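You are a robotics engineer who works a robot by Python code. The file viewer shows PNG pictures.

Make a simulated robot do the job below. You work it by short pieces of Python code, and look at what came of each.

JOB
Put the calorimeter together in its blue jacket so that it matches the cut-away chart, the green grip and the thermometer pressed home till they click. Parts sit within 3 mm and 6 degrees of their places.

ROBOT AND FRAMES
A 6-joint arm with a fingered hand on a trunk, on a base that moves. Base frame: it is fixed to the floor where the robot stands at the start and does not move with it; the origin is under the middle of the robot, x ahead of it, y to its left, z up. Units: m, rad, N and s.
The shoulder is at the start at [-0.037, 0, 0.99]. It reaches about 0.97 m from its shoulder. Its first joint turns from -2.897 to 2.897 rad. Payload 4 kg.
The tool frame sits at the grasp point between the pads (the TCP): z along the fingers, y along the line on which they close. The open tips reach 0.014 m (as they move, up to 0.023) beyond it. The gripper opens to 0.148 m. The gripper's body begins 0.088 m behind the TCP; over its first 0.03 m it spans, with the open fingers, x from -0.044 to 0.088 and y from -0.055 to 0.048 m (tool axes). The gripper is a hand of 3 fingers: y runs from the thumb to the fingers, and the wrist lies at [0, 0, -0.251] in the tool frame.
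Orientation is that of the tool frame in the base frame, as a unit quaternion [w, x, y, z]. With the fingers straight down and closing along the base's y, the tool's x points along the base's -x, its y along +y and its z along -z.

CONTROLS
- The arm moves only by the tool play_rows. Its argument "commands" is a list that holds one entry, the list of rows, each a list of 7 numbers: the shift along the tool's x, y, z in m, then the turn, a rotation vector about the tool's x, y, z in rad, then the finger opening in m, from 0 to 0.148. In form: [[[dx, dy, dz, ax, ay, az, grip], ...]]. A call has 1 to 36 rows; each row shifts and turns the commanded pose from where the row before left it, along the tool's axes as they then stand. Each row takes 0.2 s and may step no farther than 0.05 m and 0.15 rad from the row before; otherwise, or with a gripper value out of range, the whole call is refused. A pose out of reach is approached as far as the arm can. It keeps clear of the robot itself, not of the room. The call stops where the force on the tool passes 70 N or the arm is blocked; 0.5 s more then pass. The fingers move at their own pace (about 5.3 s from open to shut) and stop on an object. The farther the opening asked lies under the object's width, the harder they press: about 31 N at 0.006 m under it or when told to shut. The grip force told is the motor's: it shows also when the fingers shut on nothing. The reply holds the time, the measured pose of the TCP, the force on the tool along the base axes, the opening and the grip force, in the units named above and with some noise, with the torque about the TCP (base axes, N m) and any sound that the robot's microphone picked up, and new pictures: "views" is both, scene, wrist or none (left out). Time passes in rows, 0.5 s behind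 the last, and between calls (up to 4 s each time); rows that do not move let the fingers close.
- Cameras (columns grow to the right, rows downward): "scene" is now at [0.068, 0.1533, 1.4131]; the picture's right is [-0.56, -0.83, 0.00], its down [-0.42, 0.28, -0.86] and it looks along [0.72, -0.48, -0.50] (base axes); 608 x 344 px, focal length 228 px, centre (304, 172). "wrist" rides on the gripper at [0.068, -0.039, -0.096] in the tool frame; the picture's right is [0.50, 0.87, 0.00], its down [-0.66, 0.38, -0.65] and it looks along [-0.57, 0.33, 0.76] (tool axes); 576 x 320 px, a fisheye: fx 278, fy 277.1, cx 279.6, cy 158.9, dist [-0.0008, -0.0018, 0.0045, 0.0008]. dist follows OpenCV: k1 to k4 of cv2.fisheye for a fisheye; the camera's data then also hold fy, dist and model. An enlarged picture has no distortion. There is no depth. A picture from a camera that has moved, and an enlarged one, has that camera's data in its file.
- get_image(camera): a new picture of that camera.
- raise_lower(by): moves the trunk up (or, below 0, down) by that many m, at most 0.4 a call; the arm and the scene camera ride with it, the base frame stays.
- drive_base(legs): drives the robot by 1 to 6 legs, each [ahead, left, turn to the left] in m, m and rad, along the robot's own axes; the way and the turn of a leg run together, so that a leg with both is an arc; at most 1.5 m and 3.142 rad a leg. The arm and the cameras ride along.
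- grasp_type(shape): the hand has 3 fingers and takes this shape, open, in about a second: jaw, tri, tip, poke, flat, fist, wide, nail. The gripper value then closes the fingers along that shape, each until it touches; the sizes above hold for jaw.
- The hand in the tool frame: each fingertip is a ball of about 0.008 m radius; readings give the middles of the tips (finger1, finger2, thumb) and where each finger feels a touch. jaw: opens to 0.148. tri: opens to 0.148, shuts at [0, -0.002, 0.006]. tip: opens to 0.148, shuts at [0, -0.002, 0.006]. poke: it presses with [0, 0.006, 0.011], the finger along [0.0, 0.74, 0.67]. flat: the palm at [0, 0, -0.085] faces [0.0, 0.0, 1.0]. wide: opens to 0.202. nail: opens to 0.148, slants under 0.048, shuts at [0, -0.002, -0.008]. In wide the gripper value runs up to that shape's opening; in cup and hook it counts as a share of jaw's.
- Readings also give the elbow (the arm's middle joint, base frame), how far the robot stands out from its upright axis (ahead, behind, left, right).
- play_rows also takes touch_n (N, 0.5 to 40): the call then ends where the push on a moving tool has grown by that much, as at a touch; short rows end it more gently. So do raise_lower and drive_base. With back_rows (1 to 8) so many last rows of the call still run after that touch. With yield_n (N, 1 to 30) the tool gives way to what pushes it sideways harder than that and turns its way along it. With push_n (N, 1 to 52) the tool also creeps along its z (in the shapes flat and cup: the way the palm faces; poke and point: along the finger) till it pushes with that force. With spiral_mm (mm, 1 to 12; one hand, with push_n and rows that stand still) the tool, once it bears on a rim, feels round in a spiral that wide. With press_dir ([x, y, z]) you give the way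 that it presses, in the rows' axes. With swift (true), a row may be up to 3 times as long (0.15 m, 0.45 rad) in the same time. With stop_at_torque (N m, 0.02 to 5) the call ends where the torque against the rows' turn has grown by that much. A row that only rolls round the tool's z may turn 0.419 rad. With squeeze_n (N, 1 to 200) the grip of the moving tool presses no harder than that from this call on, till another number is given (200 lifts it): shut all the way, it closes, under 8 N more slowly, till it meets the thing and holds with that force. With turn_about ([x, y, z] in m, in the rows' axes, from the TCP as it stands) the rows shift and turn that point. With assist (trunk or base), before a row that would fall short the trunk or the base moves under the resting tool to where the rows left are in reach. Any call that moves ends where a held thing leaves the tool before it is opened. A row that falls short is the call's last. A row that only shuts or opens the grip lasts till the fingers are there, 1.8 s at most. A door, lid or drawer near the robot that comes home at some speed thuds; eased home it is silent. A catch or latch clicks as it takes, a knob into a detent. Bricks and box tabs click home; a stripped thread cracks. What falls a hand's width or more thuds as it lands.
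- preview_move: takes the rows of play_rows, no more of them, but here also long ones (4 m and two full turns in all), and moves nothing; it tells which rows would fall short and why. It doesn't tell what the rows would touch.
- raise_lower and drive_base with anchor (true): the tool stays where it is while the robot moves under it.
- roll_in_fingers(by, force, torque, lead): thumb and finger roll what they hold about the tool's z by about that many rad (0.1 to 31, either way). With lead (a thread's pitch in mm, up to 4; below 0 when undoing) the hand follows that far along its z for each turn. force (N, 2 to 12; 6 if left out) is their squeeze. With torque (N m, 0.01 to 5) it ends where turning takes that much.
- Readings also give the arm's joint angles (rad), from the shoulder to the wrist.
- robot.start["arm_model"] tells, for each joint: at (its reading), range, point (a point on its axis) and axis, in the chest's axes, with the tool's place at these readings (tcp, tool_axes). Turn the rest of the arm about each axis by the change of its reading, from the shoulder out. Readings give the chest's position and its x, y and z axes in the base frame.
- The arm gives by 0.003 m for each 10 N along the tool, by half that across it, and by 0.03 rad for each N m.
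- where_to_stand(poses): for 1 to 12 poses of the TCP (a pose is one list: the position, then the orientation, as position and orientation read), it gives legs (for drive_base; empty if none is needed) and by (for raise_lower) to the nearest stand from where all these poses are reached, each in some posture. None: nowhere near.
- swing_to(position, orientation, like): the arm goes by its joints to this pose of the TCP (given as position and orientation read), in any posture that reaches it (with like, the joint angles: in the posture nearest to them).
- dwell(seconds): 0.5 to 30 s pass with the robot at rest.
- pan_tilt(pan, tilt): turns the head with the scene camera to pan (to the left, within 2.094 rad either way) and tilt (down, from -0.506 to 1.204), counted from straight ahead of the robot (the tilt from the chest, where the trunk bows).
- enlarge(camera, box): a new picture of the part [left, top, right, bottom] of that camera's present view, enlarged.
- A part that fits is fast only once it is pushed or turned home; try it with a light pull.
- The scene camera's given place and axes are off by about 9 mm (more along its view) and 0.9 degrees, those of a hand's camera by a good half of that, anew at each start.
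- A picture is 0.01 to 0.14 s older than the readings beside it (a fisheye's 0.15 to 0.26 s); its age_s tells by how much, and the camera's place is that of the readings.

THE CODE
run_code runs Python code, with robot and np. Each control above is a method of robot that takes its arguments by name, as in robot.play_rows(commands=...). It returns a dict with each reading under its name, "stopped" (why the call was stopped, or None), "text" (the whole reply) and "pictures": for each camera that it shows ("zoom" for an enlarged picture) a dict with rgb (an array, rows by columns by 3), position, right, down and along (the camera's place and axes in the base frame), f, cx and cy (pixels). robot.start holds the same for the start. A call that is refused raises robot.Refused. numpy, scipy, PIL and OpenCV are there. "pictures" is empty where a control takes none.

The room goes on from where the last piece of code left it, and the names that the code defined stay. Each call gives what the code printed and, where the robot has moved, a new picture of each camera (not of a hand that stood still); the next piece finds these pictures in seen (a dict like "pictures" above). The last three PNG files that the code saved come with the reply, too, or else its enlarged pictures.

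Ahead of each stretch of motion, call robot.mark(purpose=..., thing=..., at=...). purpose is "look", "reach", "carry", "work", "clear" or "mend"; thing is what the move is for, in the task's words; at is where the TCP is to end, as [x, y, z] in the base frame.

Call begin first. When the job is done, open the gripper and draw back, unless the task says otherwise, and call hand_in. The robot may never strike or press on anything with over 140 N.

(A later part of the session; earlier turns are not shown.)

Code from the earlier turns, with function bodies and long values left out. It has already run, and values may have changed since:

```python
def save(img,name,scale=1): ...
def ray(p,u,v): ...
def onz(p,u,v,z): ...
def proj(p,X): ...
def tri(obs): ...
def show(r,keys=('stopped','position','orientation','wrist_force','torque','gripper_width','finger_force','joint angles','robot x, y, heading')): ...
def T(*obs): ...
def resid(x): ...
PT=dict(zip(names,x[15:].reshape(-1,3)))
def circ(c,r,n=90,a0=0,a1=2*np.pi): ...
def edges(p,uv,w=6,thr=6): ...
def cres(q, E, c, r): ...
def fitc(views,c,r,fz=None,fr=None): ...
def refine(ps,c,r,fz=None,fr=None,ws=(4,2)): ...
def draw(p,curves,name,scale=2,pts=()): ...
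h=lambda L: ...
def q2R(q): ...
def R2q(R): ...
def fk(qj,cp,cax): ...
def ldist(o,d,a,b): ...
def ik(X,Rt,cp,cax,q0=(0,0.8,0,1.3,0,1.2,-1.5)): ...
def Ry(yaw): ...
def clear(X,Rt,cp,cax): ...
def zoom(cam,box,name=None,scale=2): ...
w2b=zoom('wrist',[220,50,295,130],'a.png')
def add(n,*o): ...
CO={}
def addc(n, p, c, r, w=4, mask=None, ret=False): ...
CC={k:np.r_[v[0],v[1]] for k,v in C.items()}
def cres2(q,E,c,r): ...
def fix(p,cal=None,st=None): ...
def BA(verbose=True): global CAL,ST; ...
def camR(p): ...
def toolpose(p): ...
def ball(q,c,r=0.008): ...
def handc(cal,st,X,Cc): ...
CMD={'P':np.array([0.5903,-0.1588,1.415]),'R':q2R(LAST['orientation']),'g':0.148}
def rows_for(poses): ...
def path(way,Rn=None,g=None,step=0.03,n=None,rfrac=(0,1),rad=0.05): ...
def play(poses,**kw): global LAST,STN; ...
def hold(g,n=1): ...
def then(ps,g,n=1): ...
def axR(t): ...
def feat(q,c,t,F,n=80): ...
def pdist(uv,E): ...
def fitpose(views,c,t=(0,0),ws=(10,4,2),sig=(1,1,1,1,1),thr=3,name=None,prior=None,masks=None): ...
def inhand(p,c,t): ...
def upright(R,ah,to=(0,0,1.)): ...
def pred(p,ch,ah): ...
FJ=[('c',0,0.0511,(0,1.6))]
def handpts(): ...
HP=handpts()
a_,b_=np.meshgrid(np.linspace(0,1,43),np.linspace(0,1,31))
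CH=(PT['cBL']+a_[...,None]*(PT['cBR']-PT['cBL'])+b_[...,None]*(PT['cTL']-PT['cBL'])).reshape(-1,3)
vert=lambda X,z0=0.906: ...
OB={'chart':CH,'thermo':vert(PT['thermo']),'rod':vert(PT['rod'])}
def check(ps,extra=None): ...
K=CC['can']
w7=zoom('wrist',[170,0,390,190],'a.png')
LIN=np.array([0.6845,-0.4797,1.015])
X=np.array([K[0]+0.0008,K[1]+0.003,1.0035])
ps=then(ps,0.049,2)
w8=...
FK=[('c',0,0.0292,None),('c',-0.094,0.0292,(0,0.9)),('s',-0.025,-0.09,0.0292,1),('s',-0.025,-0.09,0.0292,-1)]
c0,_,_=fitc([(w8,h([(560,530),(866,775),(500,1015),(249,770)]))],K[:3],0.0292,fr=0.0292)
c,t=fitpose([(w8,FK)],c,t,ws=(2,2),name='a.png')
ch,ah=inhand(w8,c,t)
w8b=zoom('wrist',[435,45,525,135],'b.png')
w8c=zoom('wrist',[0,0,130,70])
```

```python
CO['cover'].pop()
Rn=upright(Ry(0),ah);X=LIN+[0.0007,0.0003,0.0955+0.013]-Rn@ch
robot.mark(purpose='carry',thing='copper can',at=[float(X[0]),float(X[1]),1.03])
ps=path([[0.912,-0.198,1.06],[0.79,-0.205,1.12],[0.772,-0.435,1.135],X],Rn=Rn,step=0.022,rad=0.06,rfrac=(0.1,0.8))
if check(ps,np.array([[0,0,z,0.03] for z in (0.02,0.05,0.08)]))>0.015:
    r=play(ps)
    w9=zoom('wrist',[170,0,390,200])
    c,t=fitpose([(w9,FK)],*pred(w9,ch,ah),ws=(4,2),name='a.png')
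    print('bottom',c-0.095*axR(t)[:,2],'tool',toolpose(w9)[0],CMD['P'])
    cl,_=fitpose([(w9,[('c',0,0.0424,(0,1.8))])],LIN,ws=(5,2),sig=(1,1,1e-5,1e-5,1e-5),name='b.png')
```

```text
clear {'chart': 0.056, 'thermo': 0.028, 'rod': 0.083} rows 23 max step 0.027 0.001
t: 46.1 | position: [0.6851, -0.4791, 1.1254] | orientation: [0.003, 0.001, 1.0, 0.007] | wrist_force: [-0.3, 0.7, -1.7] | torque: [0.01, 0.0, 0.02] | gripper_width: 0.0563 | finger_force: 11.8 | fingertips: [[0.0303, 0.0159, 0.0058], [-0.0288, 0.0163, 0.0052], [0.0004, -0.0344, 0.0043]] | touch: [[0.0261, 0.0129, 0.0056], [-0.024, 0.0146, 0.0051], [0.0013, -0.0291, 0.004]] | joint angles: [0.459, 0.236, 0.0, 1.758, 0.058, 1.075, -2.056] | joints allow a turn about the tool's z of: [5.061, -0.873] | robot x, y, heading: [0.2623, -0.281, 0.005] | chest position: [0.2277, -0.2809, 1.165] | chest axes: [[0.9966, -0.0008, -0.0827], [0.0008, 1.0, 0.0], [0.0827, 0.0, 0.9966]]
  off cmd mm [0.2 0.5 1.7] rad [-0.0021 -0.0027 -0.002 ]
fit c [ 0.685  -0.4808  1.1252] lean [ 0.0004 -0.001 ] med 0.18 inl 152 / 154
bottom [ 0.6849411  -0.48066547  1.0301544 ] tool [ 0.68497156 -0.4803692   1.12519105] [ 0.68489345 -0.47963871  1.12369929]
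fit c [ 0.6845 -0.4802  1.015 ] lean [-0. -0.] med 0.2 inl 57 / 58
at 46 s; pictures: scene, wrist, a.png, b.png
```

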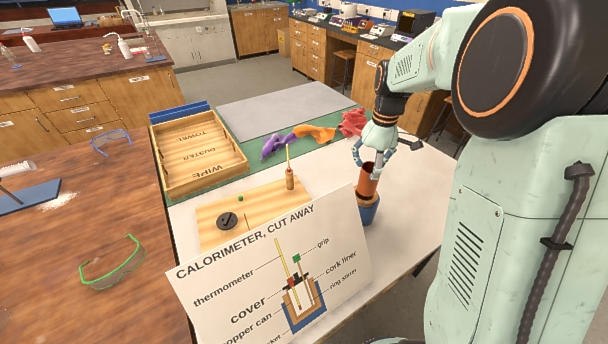

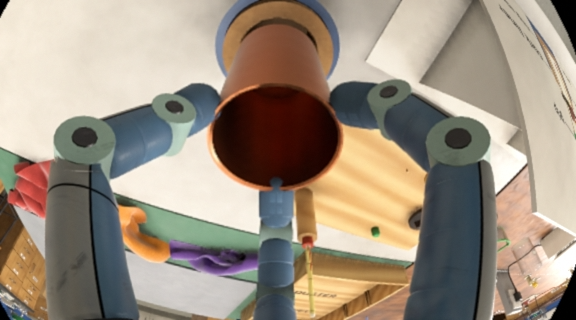

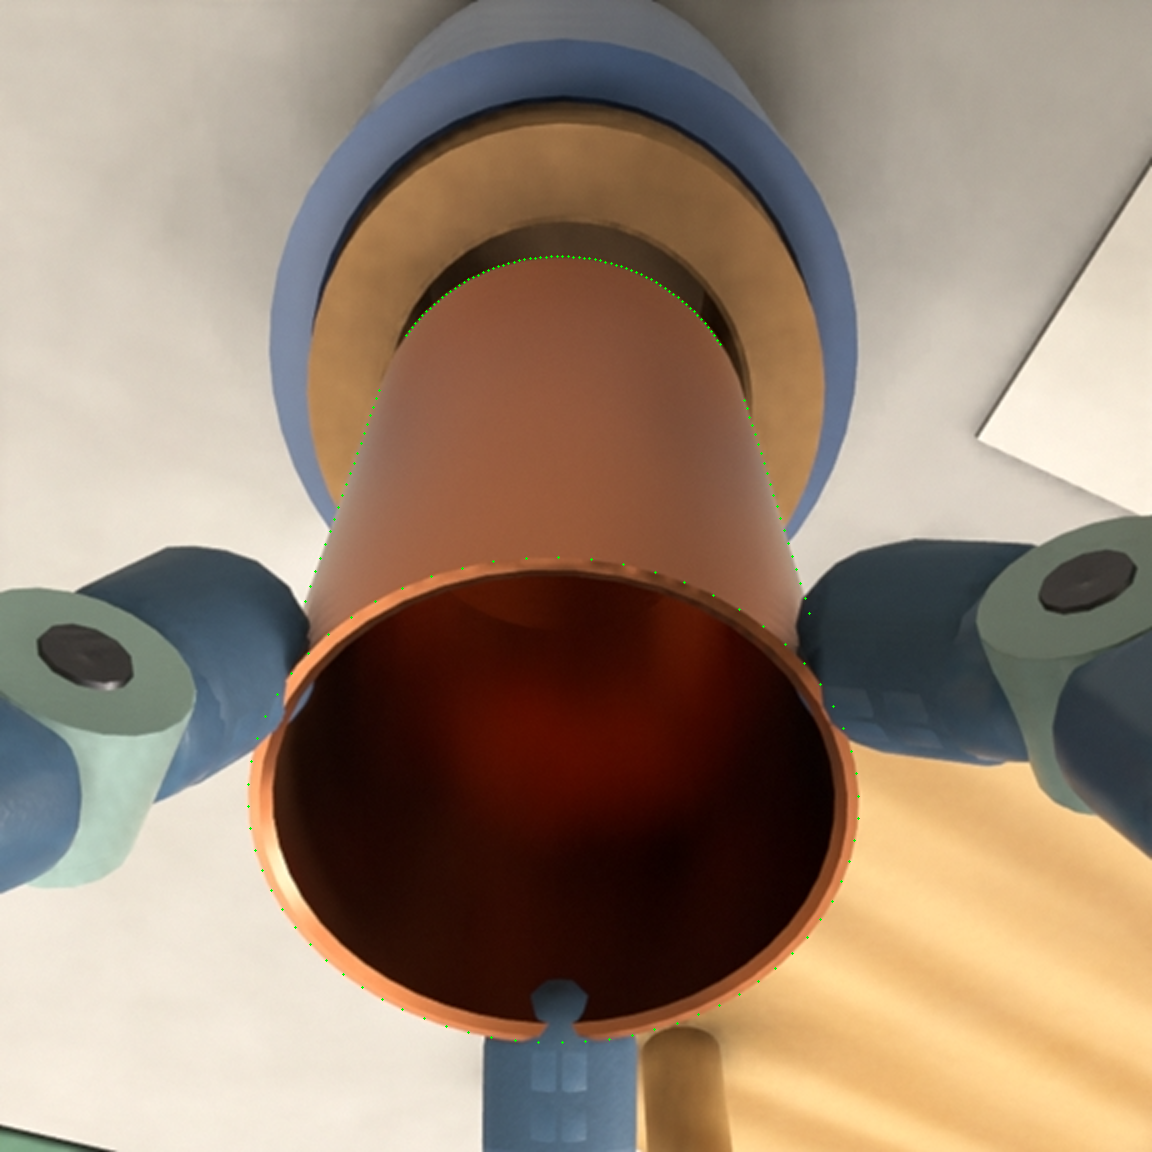

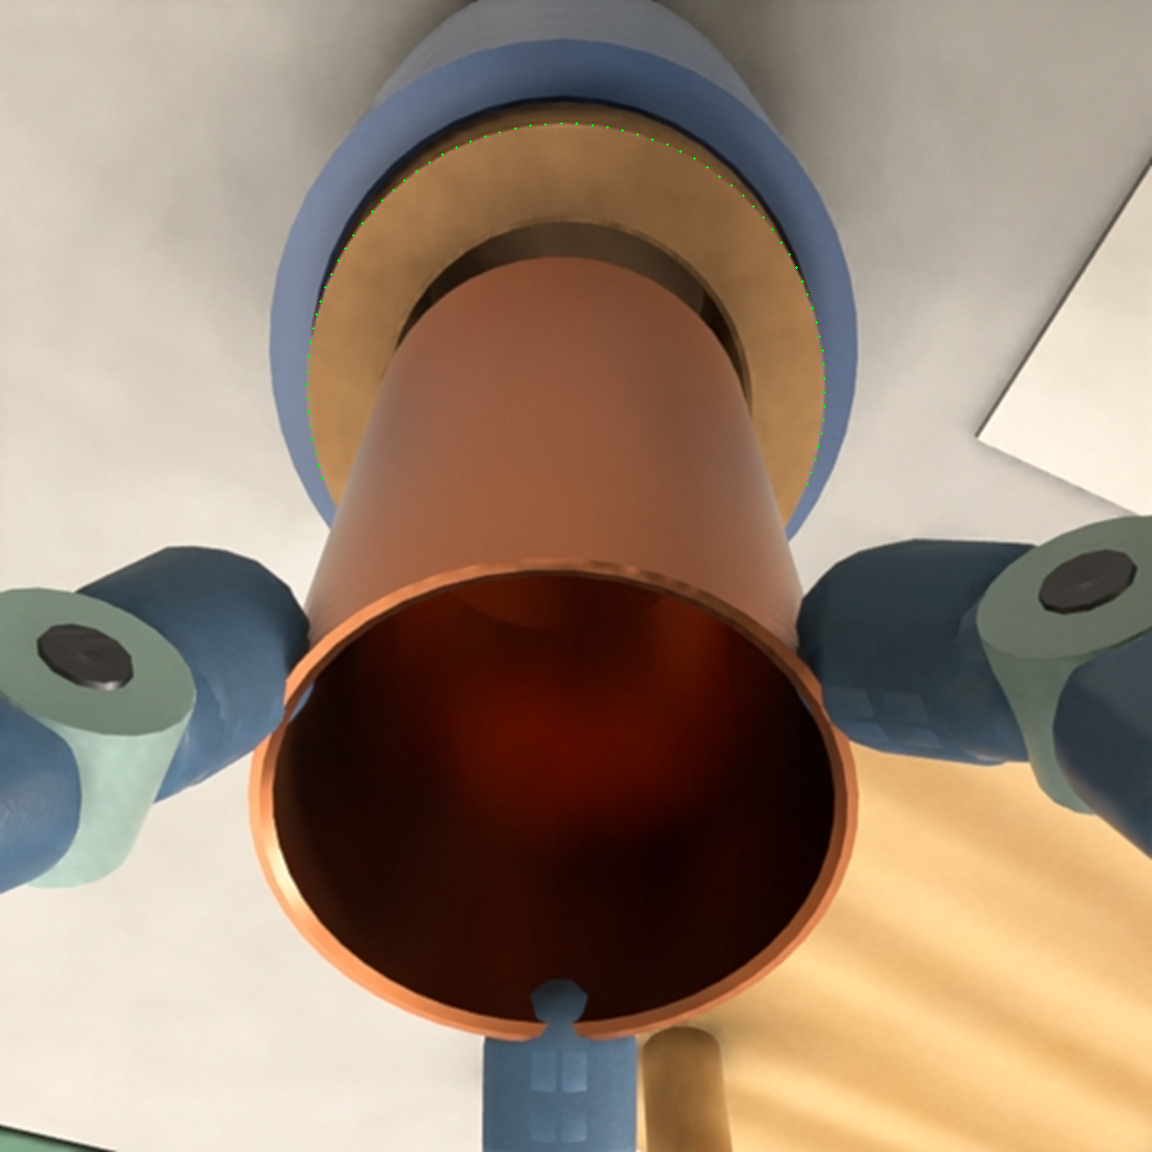

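```python
X=CMD['P']+[-0.0003,0.0005,0]
robot.mark(purpose='carry',thing='copper can',at=[float(X[0]),float(X[1]),1.029])
ps=[(np.array([X[0],X[1],z]),CMD['R'],CMD['g']) for z in np.r_[np.arange(1.119,1.036,-0.005),1.035,1.032,1.030,1.029]]
r=play(ps,touch_n=4)
w10=zoom('wrist',[170,0,390,200])
c,t=fitpose([(w10,FK[:1])],*pred(w10,ch,ah),ws=(4,2),name='a.png')
```

```text
t: 50.6 | position: [0.6853, -0.477, 1.0304] | orientation: [0.002, 0.001, 1.0, 0.007] | wrist_force: [-0.1, 0.7, -1.4] | torque: [0.02, -0.01, 0.01] | gripper_width: 0.0558 | finger_force: 12.4 | fingertips: [[0.0303, 0.0159, 0.0058], [-0.0288, 0.0163, 0.0052], [0.0004, -0.0344, 0.0043]] | touch: [[0.0261, 0.0129, 0.005], [-0.0242, 0.0134, 0.0047], [0.0009, -0.0298, 0.0052]] | joint angles: [0.45, 0.36, 0.0, 1.88, 0.066, 0.833, -2.065] | joints allow a turn about the tool's z of: [5.061, -0.873] | robot x, y, heading: [0.2623, -0.281, 0.005] | chest position: [0.2278, -0.281, 1.165] | chest axes: [[0.9966, -0.0008, -0.0827], [0.0008, 1.0, 0.0], [0.0827, -0.0001, 0.9966]]
  off cmd mm [0.7 2.1 1.4] rad [-0.0021 -0.0007 -0.002 ]
fit c [ 0.6853 -0.4805  1.028 ] lean [-0.0128  0.0219] med 0.27 inl 40 / 44
at 51 s; pictures: scene, wrist, a.png
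```

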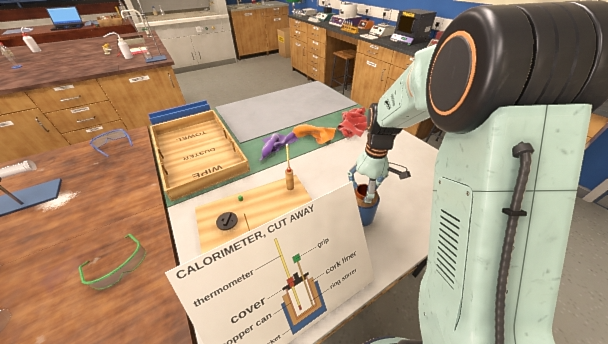

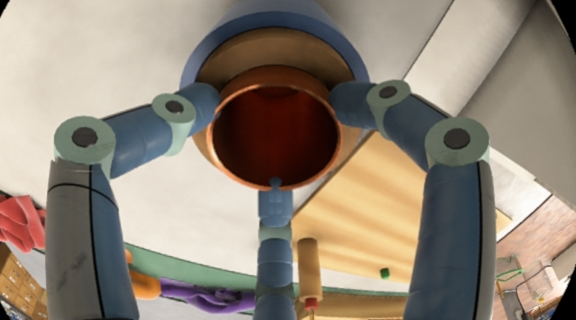

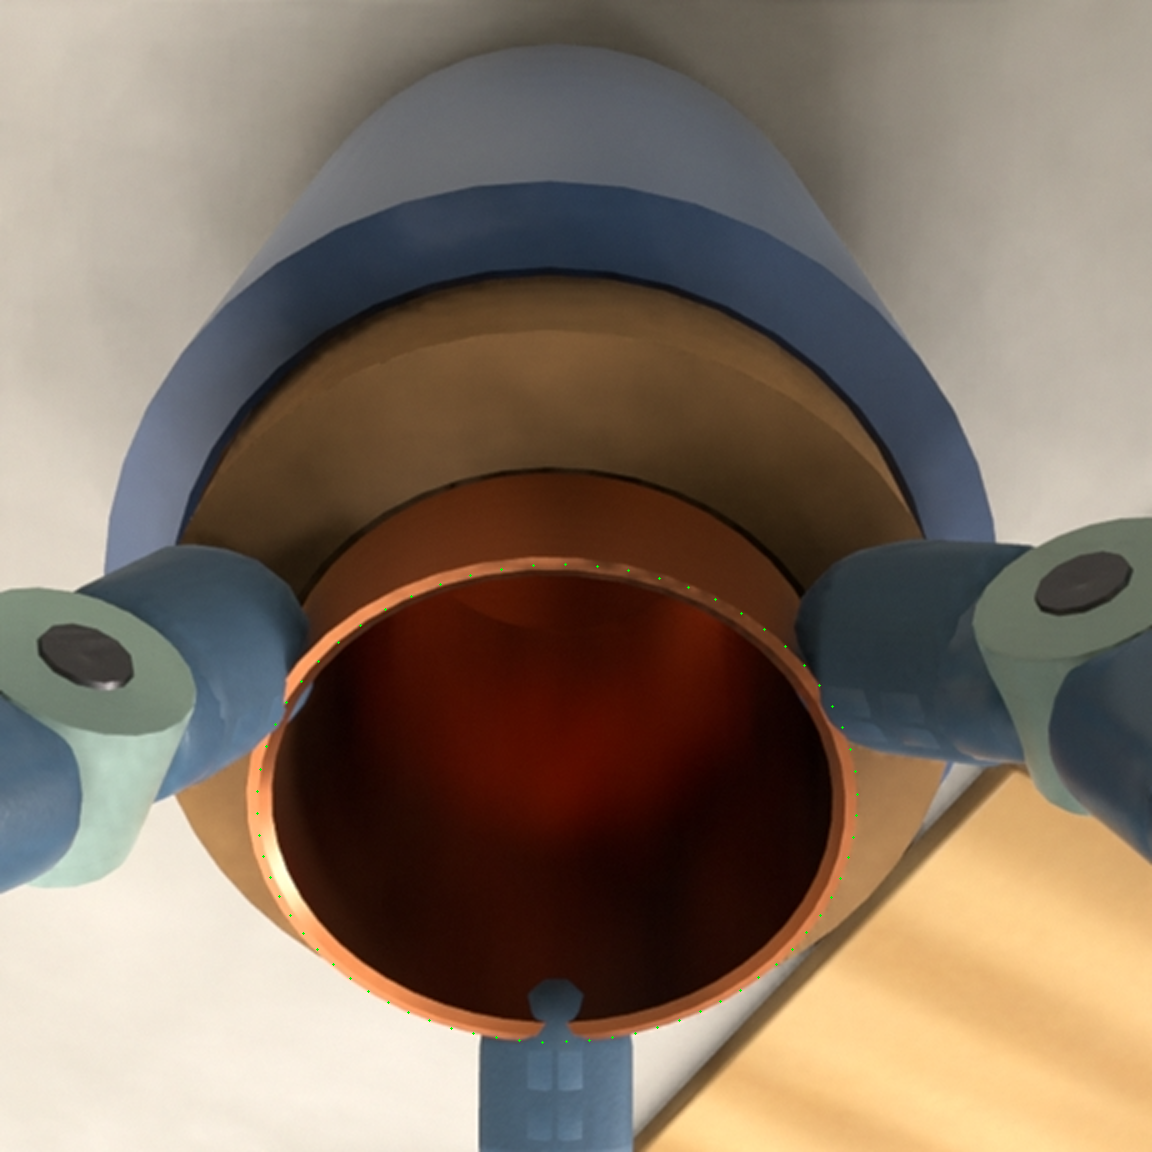

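```python
cr,rr,E=addc('ring',w2b,np.array([0.7515,-0.1215,0.9095]),0.0245,w=8,ret=True)
ROD=PT['rod'].copy();a_st=np.arctan2(ROD[1]-cr[1],ROD[0]-cr[0]);print(np.degrees(a_st),np.hypot(*(ROD-cr)[:2]))
robot.mark(purpose='clear',thing='copper can',at=[0.685,-0.479,1.07])
ps=hold(0.078)+path([[0.6846,-0.479,1.068]],g=0.078,step=0.02,Rn=Ry(0))
r=play(ps)
w11=zoom('wrist',[180,0,380,180])
c,t=fitpose([(w11,[('c',0,0.0424,None)])],LIN,ws=(5,2),sig=(1,1,1,1e-4,1e-4))
c,t=fitpose([(w11,[('c',0,0.0292,None)])],c+[0,0,0.012],ws=(3,2),sig=(1,1,1,1e-4,1e-4),name='a.png')
CAN=c.copy()
X=ROD+[0.0005,0,0.035]
robot.mark(purpose='reach',thing='ring stirrer',at=[float(X[0]),float(X[1]),1.032])
ps=path([[0.775,-0.46,1.10],[0.78,-0.2,1.115],X],Rn=Ry(-1.55),g=0.03,step=0.026,rad=0.08,rfrac=(0.25,0.97),n=22)
if check(ps)>0.012:
    r=play(ps)
    w12=zoom('wrist',[220,20,340,150],'b.png')
```

```text
ring 86 [ 0.7508 -0.1207  0.9095] 49.4 0.09
146.4739375474382 0.01875095823597762
t: 52.5 | position: [0.6841, -0.4794, 1.0693] | orientation: [0.0, 0.0, 1.0, 0.0] | wrist_force: [-0.1, -0.3, 0.7] | torque: [0.01, 0.02, -0.03] | gripper_width: 0.0778 | finger_force: 0.1 | fingertips: [[0.0411, 0.0229, 0.006], [-0.0403, 0.0231, 0.0048], [0.0002, -0.0464, 0.0056]] | joint angles: [0.445, 0.3, 0.0, 1.843, 0.044, 0.923, -2.04] | joints allow a turn about the tool's z of: [5.061, -0.873] | robot x, y, heading: [0.2623, -0.2809, 0.005] | chest position: [0.2276, -0.2808, 1.165] | chest axes: [[0.9966, -0.0008, -0.0827], [0.0008, 1.0, -0.0001], [0.0827, 0.0, 0.9966]]
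  off cmd mm [-0.5 -0.4  1.3] rad [ 0. -0.  0.]
fit c [ 0.6849 -0.48    1.0156] lean [0. 0.] med 0.17 inl 57 / 58
fit c [ 0.6845 -0.4805  1.0272] lean [0. 0.] med 0.03 inl 60 / 60
clear {'chart': 0.055, 'thermo': 0.051, 'rod': 0.048} rows 22 max step 0.026 0.125
t: 57.4 | position: [0.7358, -0.1106, 1.0866] | orientation: [0.002, 0.699, 0.715, -0.001] | wrist_force: [-0.1, 1.0, 0.2] | torque: [-0.02, -0.01, -0.01] | gripper_width: 0.0289 | finger_force: 0.1 | fingertips: [[0.0189, 0.0114, 0.0064], [-0.0197, 0.0115, 0.005], [0.0001, -0.0231, 0.0057]] | joint angles: [-0.354, 0.361, 0.0, 1.681, -0.037, 1.021, 0.351] | joints allow a turn about the tool's z of: [2.618, -3.316] | robot x, y, heading: [0.2623, -0.281, 0.005] | chest position: [0.2277, -0.281, 1.165] | chest axes: [[0.9966, -0.0008, -0.0827], [0.0008, 1.0, 0.0001], [0.0827, -0.0001, 0.9966]]
  off cmd mm [ 0.2 -0.3  0.2] rad [-0.0042 -0.0015  0.0018]
at 57 s; pictures: scene, wrist, a.png, b.png
```

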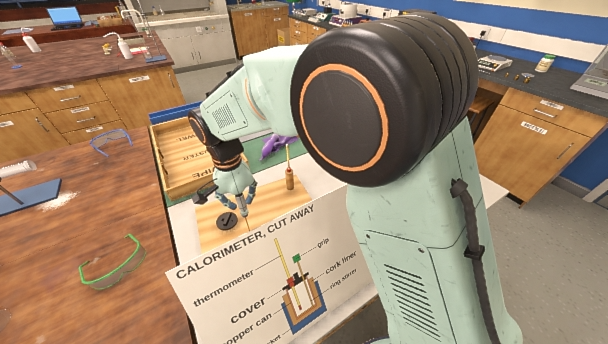

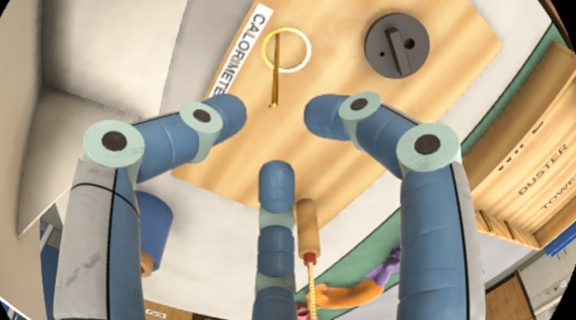

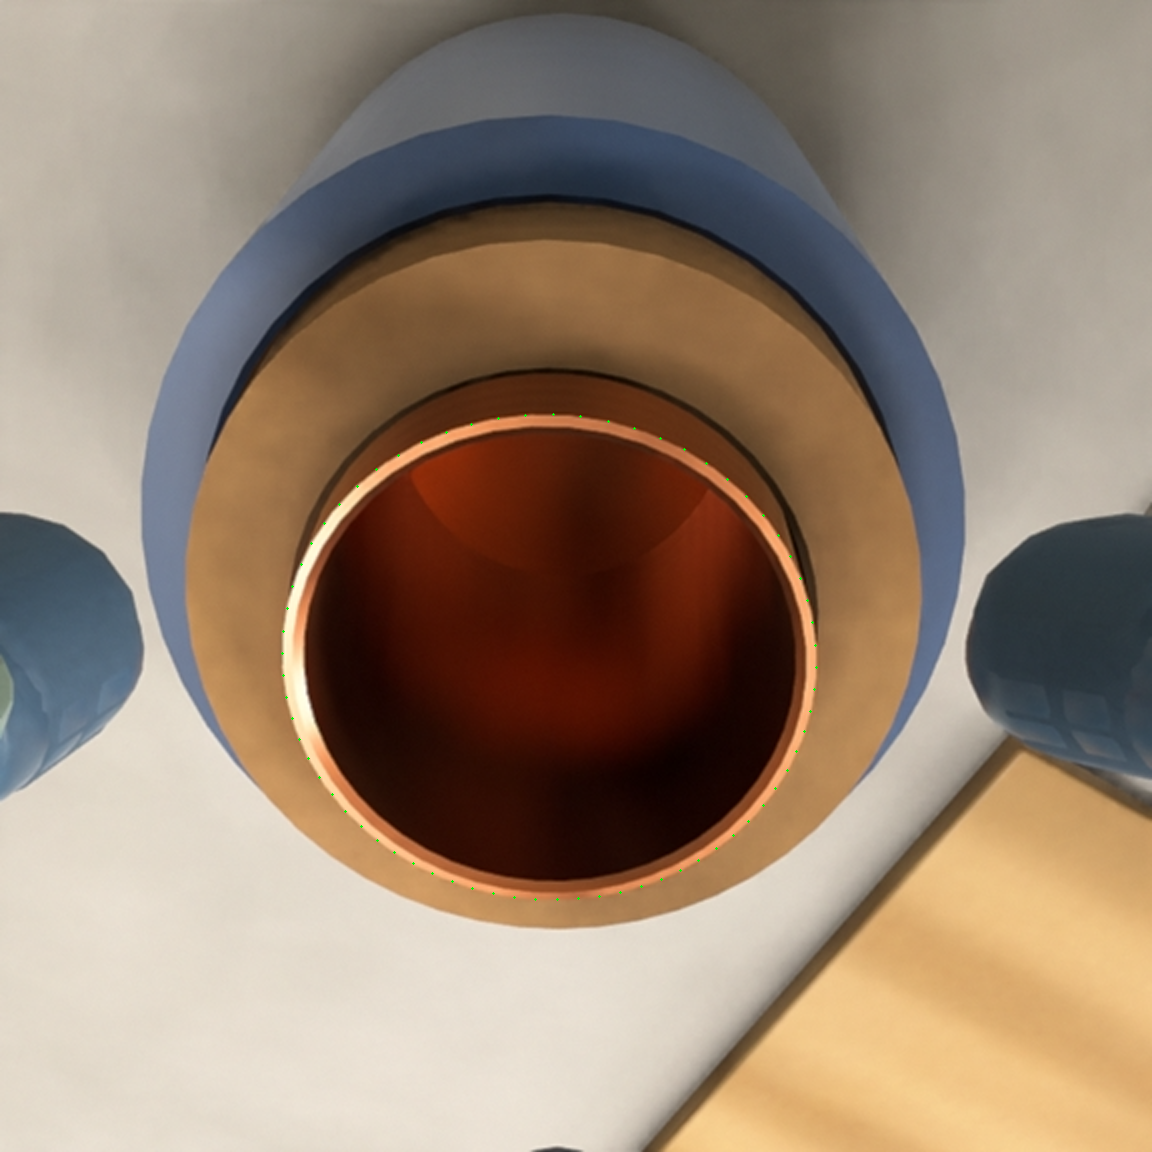

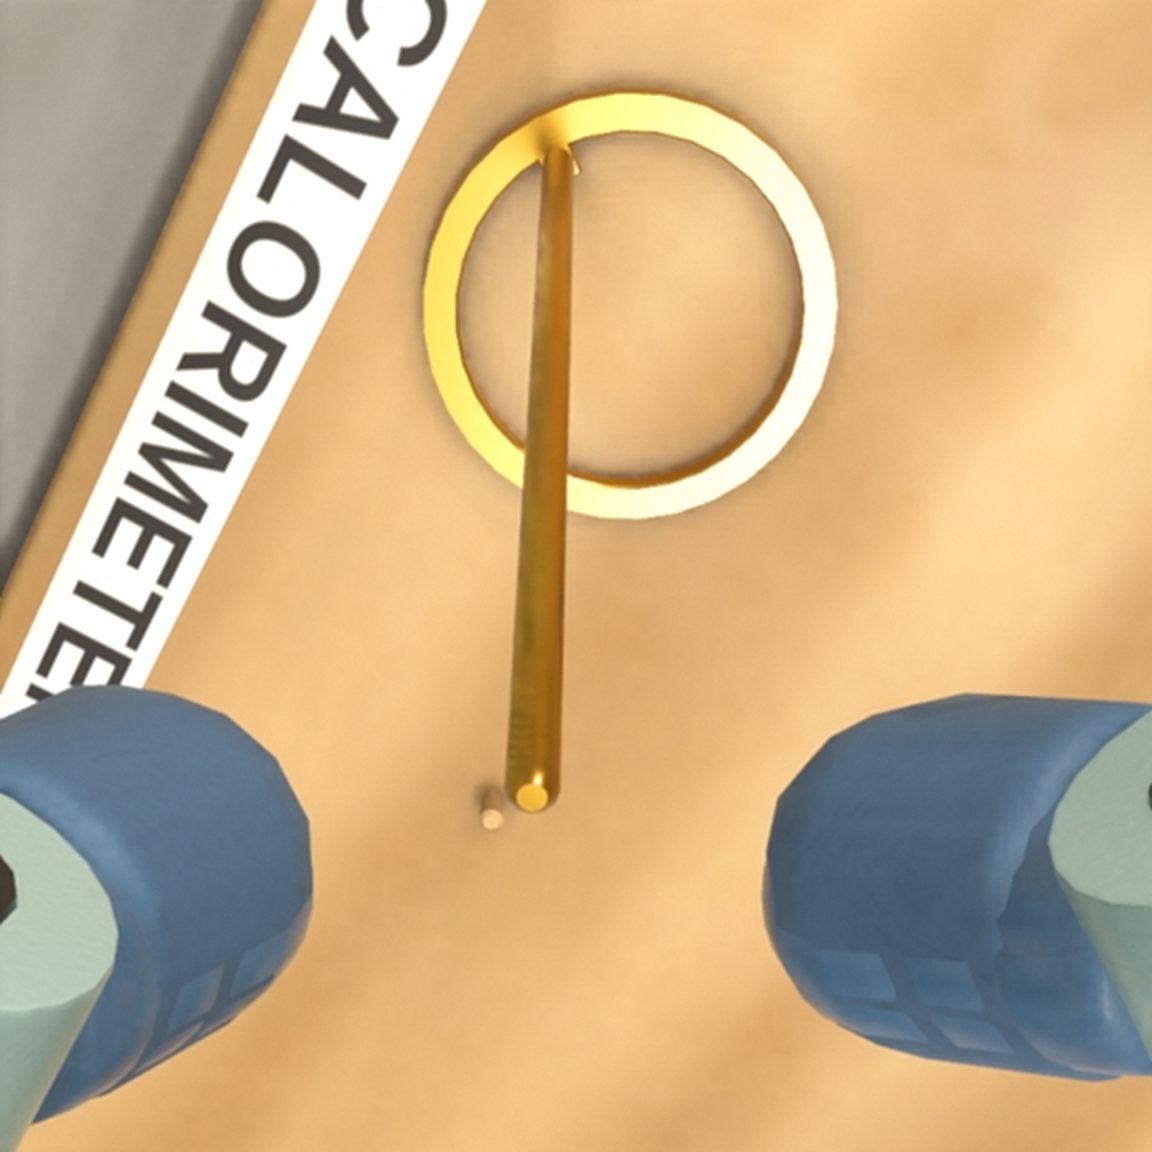

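```python
print(proj(fix(w12),PT['rod'])*2,proj(fix(w12),PT['peg'])*2)
add('rod',(w12,532,797));add('peg',(w12,491.5,818))
CC['ring']=np.r_[cr,rr];addc('ring',w2b,cr,rr,w=2);addc('ring',w12,cr,rr,w=7)
w12b=zoom('wrist',[358,8,438,86]);addc('cover',w12b,CC['cover'][:3],CC['cover'][3],w=8)
draw(w12b,[circ(CC['cover'][:3],CC['cover'][3])],'a.png',pts=[PT['hole']])
w12c=zoom('wrist',[270,190,350,319]);draw(w12c,[vert(PT['thermo'])],'b.png')
add('hole',(w8b,484,558))
```

```text
[554.63761495 790.52522075] [495.28835837 820.67040614]
ring 86 [ 0.7508 -0.1207  0.9095] 49.4 0.02
ring 87 [ 0.7501 -0.1209  0.9095] 49.2 0.22
cover 88 [ 0.8383 -0.0508  0.9214] 70.5 0.17
at 57 s; pictures: a.png, b.png
```

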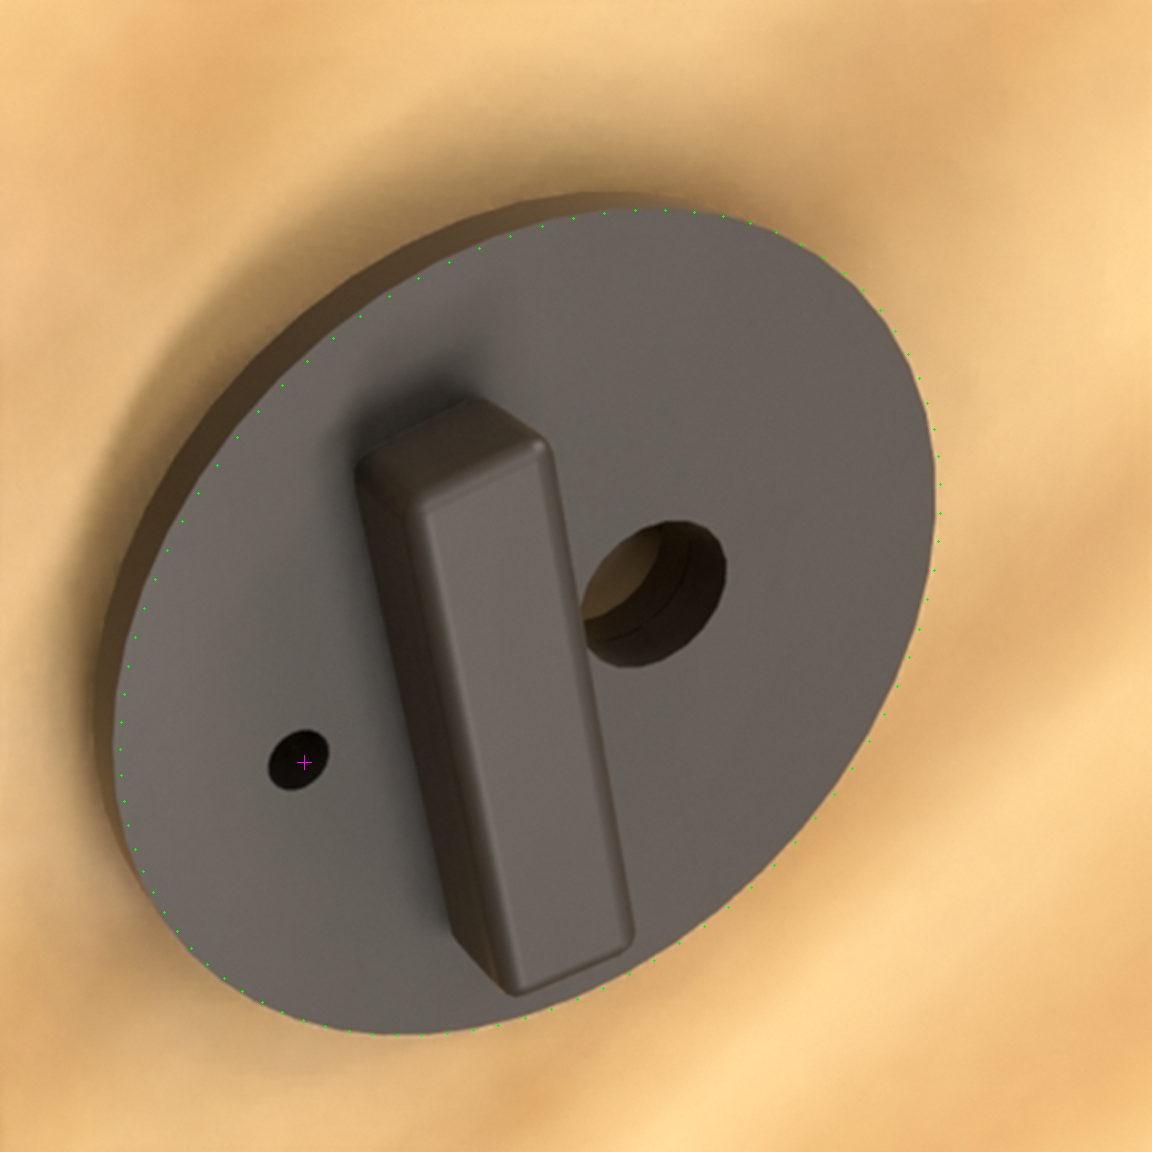

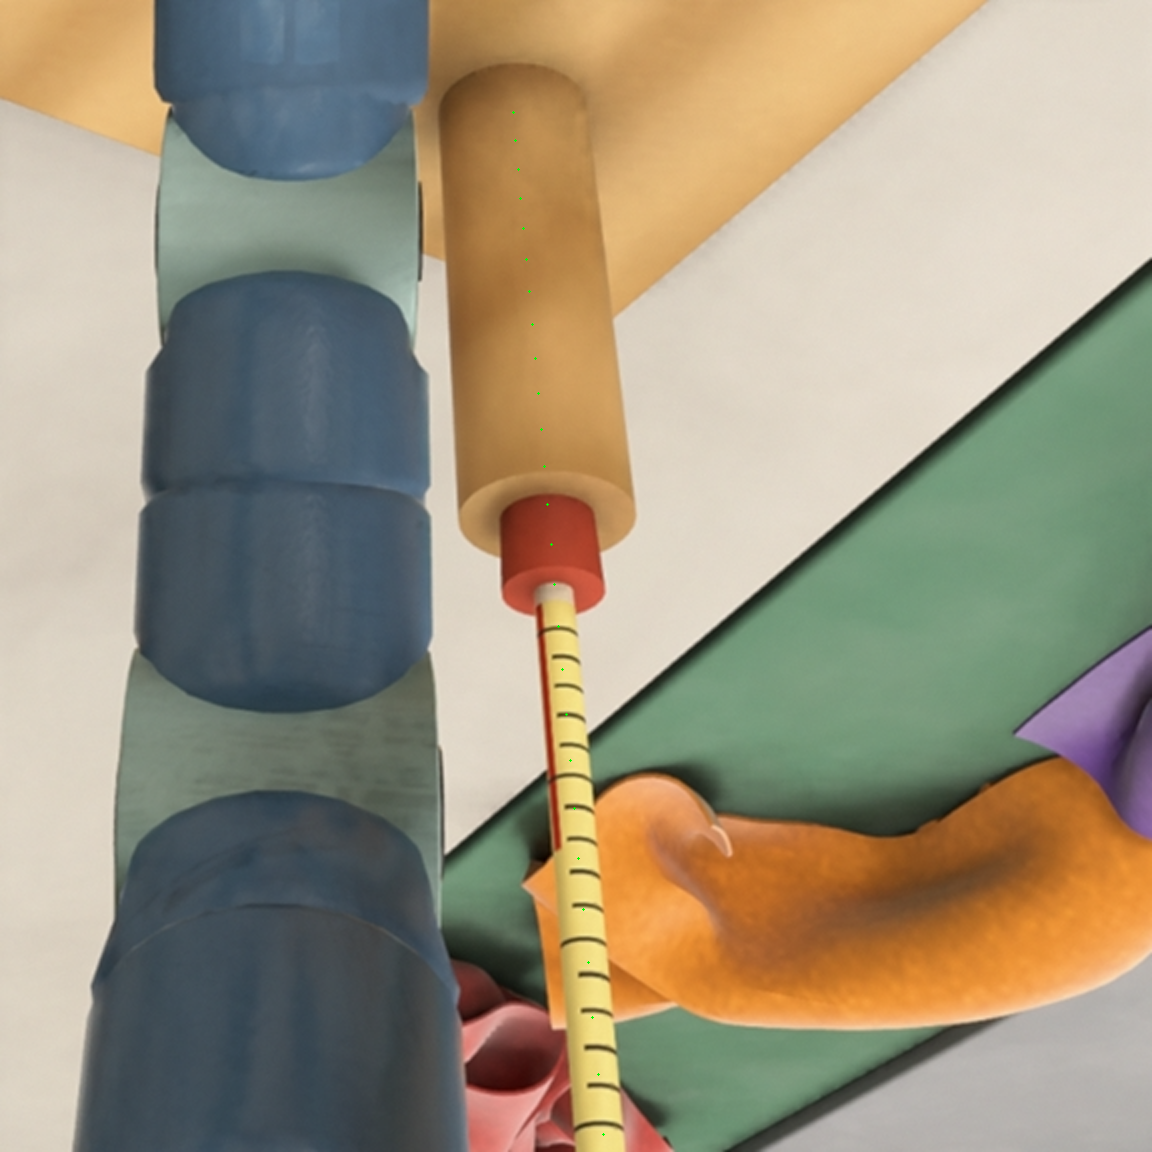

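```python
add('hole',(w12b,298.5,759.5))
CC['collar']=np.array([0.902,-0.306,1.007,0.008]);CO['collar']=[(w12c,h([(501,592),(605,590),(552,567),(575,612),(525,612)])),(w8c,h([(495,858),(535,821),(694,985),(660,1013),(620,858),(590,985)]))]
CC['holder']=np.array([0.902,-0.306,0.994,0.014]);CO['holder']=[(w12c,h([(458,520),(636,514),(546,473),(495,554),(608,549)])),(w8c,h([(540,805),(605,744),(835,985),(780,1046),(740,815)]))]
BA(False)
for n in ('thermo','rod','grip','hole','b1'): print(n,PT[n].round(4))
print('rod in this view',onz(fix(w12,st={}),532/2,797/2,PT['rod'][2]),'tool',toolpose(w12)[0],CMD['P'])
cv=CC['cover'];u=(PT['hole']-cv[:3]);u[2]=0;print(np.linalg.norm(u),np.degrees(np.arctan2(u[1],u[0])));u/=np.linalg.norm(u)
a,b,_=addc('h1',w12b,np.r_[PT['hole'][:2],cv[2]],0.0027,w=6,ret=True)
a2,b2,_=addc('h2',w12b,cv[:3]-0.0125*u,0.0063,w=8,ret=True);print(a2-cv[:3],np.linalg.norm(a2-cv[:3]))
```

```text
cost 124.2 1477
s [-0.0011  0.0026 -0.0017 -0.0005 -0.0255 -0.0099] [0.0008 0.0008 0.0011 0.001  0.0014 0.0013]
w [ 0.0019  0.0027  0.0064  0.0056 -0.0039 -0.0067] [0.0003 0.0004 0.0006 0.0009 0.0011 0.0013]
('w', 2) [-0.0001  0.0003 -0.0004  0.0003  0.0005  0.0002]
('w', 3) [-0.0006 -0.0005  0.0012  0.0005  0.0006  0.0002]
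('w', 8) [ 0.0008  0.0001 -0.0006 -0.0002 -0.0004  0.    ]
('w', 12) [ 0.0001  0.0001  0.0004 -0.0008 -0.0001 -0.0007]
cTR [ 0.6271 -0.3722  1.1649] [0.0005 0.0005 0.0007] [0.5, 1.2, 1.1, 0.2, 2.2, 1.8]
grip [ 0.9208 -0.1158  0.9258] [0.0007 0.0005 0.001 ] [2.1, 0.5, 0.3, 0.8, 0.5, 1.0]
jacket [ 0.6847 -0.4805  0.998   0.0509] [0.0006 0.0005 0.0008 0.0001]
liner [ 0.8038 -0.2197  1.0005  0.0423] [0.0004 0.0003 0.0007 0.0001]
cover [ 0.8378 -0.0512  0.923   0.0351] [0.0005 0.0004 0.0008 0.0001]
can [ 0.9137 -0.2026  1.0027  0.029 ] [0.0009 0.0005 0.001  0.0002]
ring [ 0.7502 -0.1211  0.9107  0.0246] [0.0004 0.0004 0.0008 0.    ]
collar [ 0.9027 -0.3079  1.0073  0.0087] [0.0013 0.0016 0.0016 0.0002]
holder [ 0.9026 -0.3077  0.9945  0.0152] [0.0011 0.0013 0.0015 0.0003]
thermo [ 0.9009 -0.3057  1.1148]
rod [ 0.734  -0.1111  1.0529]
grip [ 0.9208 -0.1158  0.9258]
hole [ 0.8279 -0.0675  0.923 ]
b1 [ 0.9603 -0.354   0.9073]
rod in this view [ 0.73378508 -0.11078699  1.05289379] tool [ 0.73536947 -0.11112745  1.08536148] [ 0.73563157 -0.11032815  1.08636677]
0.019049631070432727 -121.51752268123649
h1 90 [ 0.8279 -0.0675  0.923 ] 5.4 0.01
h2 84 [ 0.8441 -0.041   0.923 ] 12.2 0.18
[0.00630587 0.01029107 0.        ] 0.01206939034347495
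at 57 s; pictures: none, as the robot has not moved
```

```python
X=np.array([0.7342,-0.1104,1.034])
robot.mark(purpose='reach',thing='ring stirrer',at=X.tolist())
r=play(then(path([X],g=0.018,step=0.014),0.0,3),squeeze_n=12)
w13=zoom('wrist',[205,25,355,230],'a.png')
s13=zoom('scene',[205,170,285,240],'b.png')
```

```text
t: 60.4 | position: [0.7345, -0.11, 1.0337] | orientation: [0.001, 0.699, 0.715, 0.0] | wrist_force: [0.2, -0.1, 0.9] | mean force: [-0.11, 0.07, -0.04] | torque: [0.01, -0.02, -0.01] | gripper_width: 0.0003 | finger_force: 12.5 | fingertips: [[0.0068, 0.0035, 0.0049], [-0.0061, 0.0037, 0.0048], [-0.0006, -0.0039, 0.0037]] | joint angles: [-0.353, 0.426, 0.0, 1.745, -0.038, 0.892, 0.354] | joints allow a turn about the tool's z of: [2.618, -3.316] | robot x, y, heading: [0.2623, -0.281, 0.005] | chest position: [0.2277, -0.2809, 1.165] | chest axes: [[0.9966, -0.0008, -0.0827], [0.0008, 1.0, 0.0], [0.0827, -0.0001, 0.9966]]
  off cmd mm [ 0.3  0.4 -0.3] rad [-0.0014 -0.0014  0.0018]
at 61 s; pictures: scene, wrist, a.png, b.png
```

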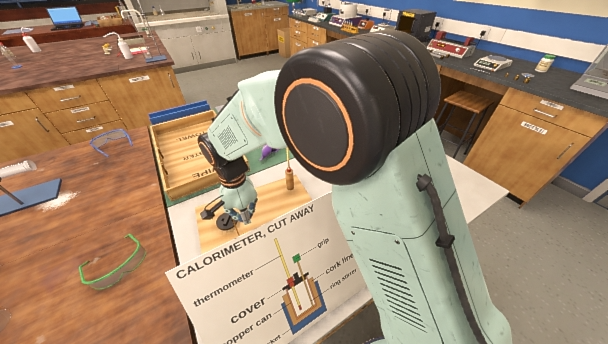

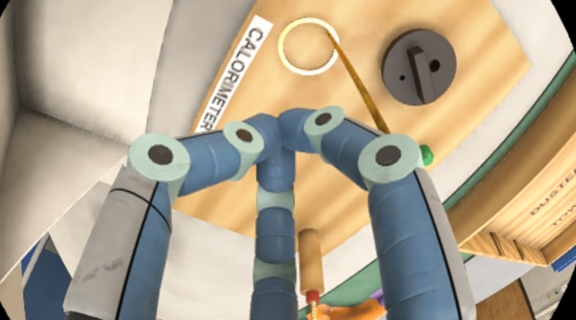

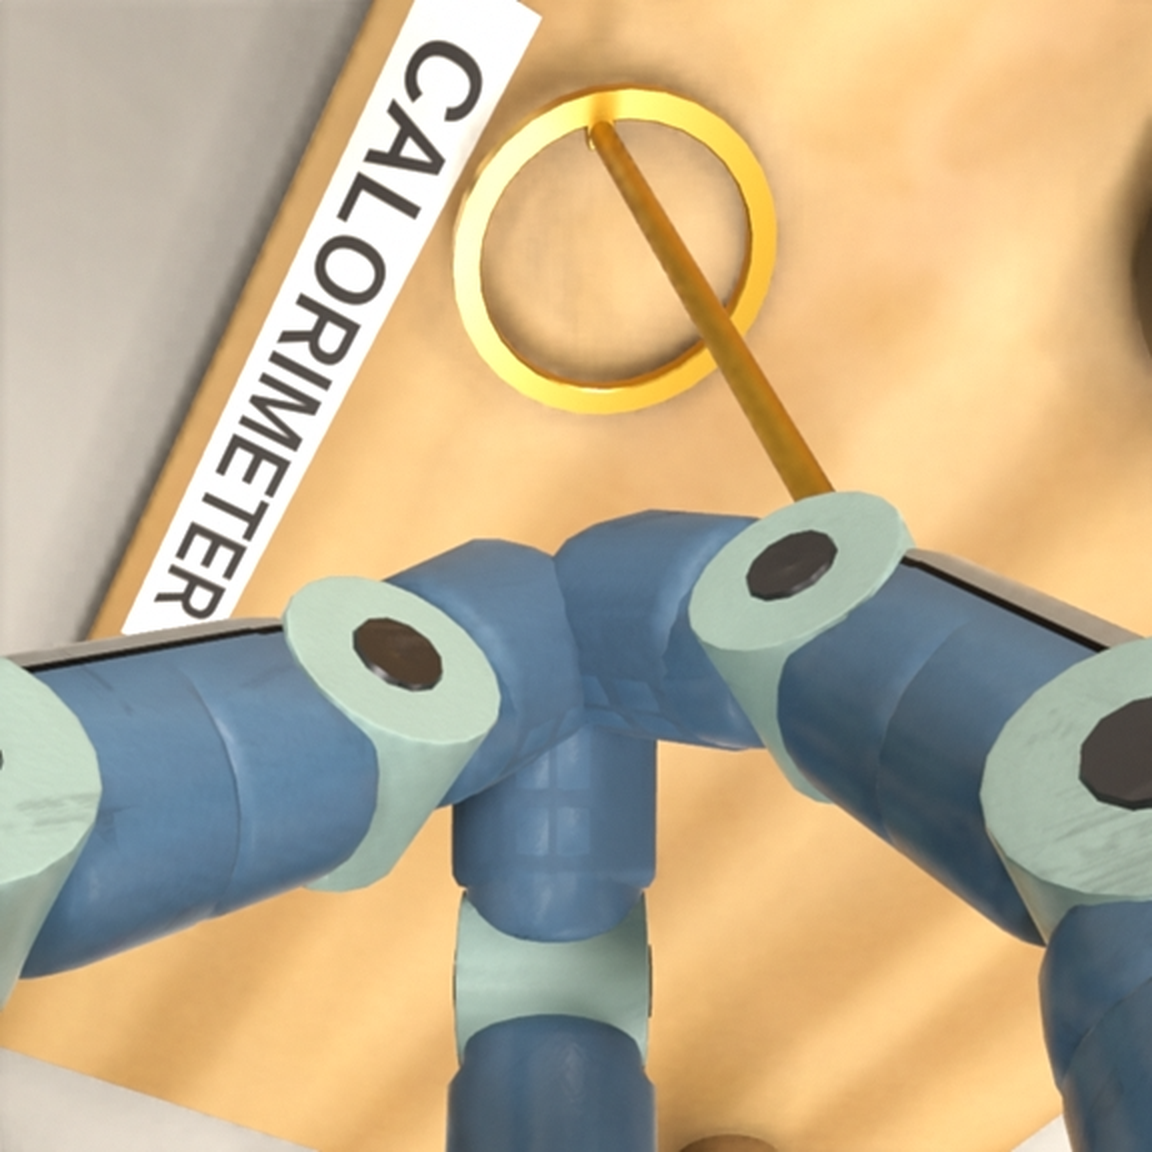

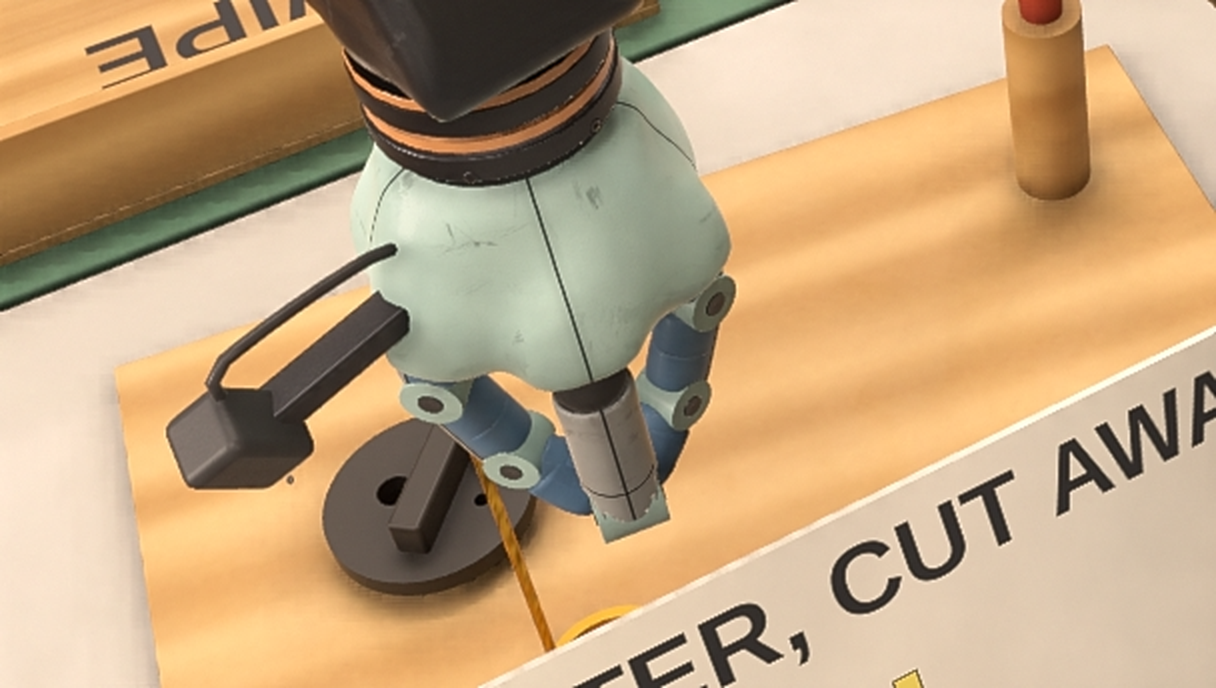

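```python
w14=zoom('wrist',[260,5,440,185],'a.png')
s14=zoom('scene',[215,185,275,240],'b.png')
r=robot.get_image(camera='wrist');save(r['pictures']['wrist']['rgb'],'c.png',2)
```

```text
at 61 s; pictures: a.png, b.png, c.png
```

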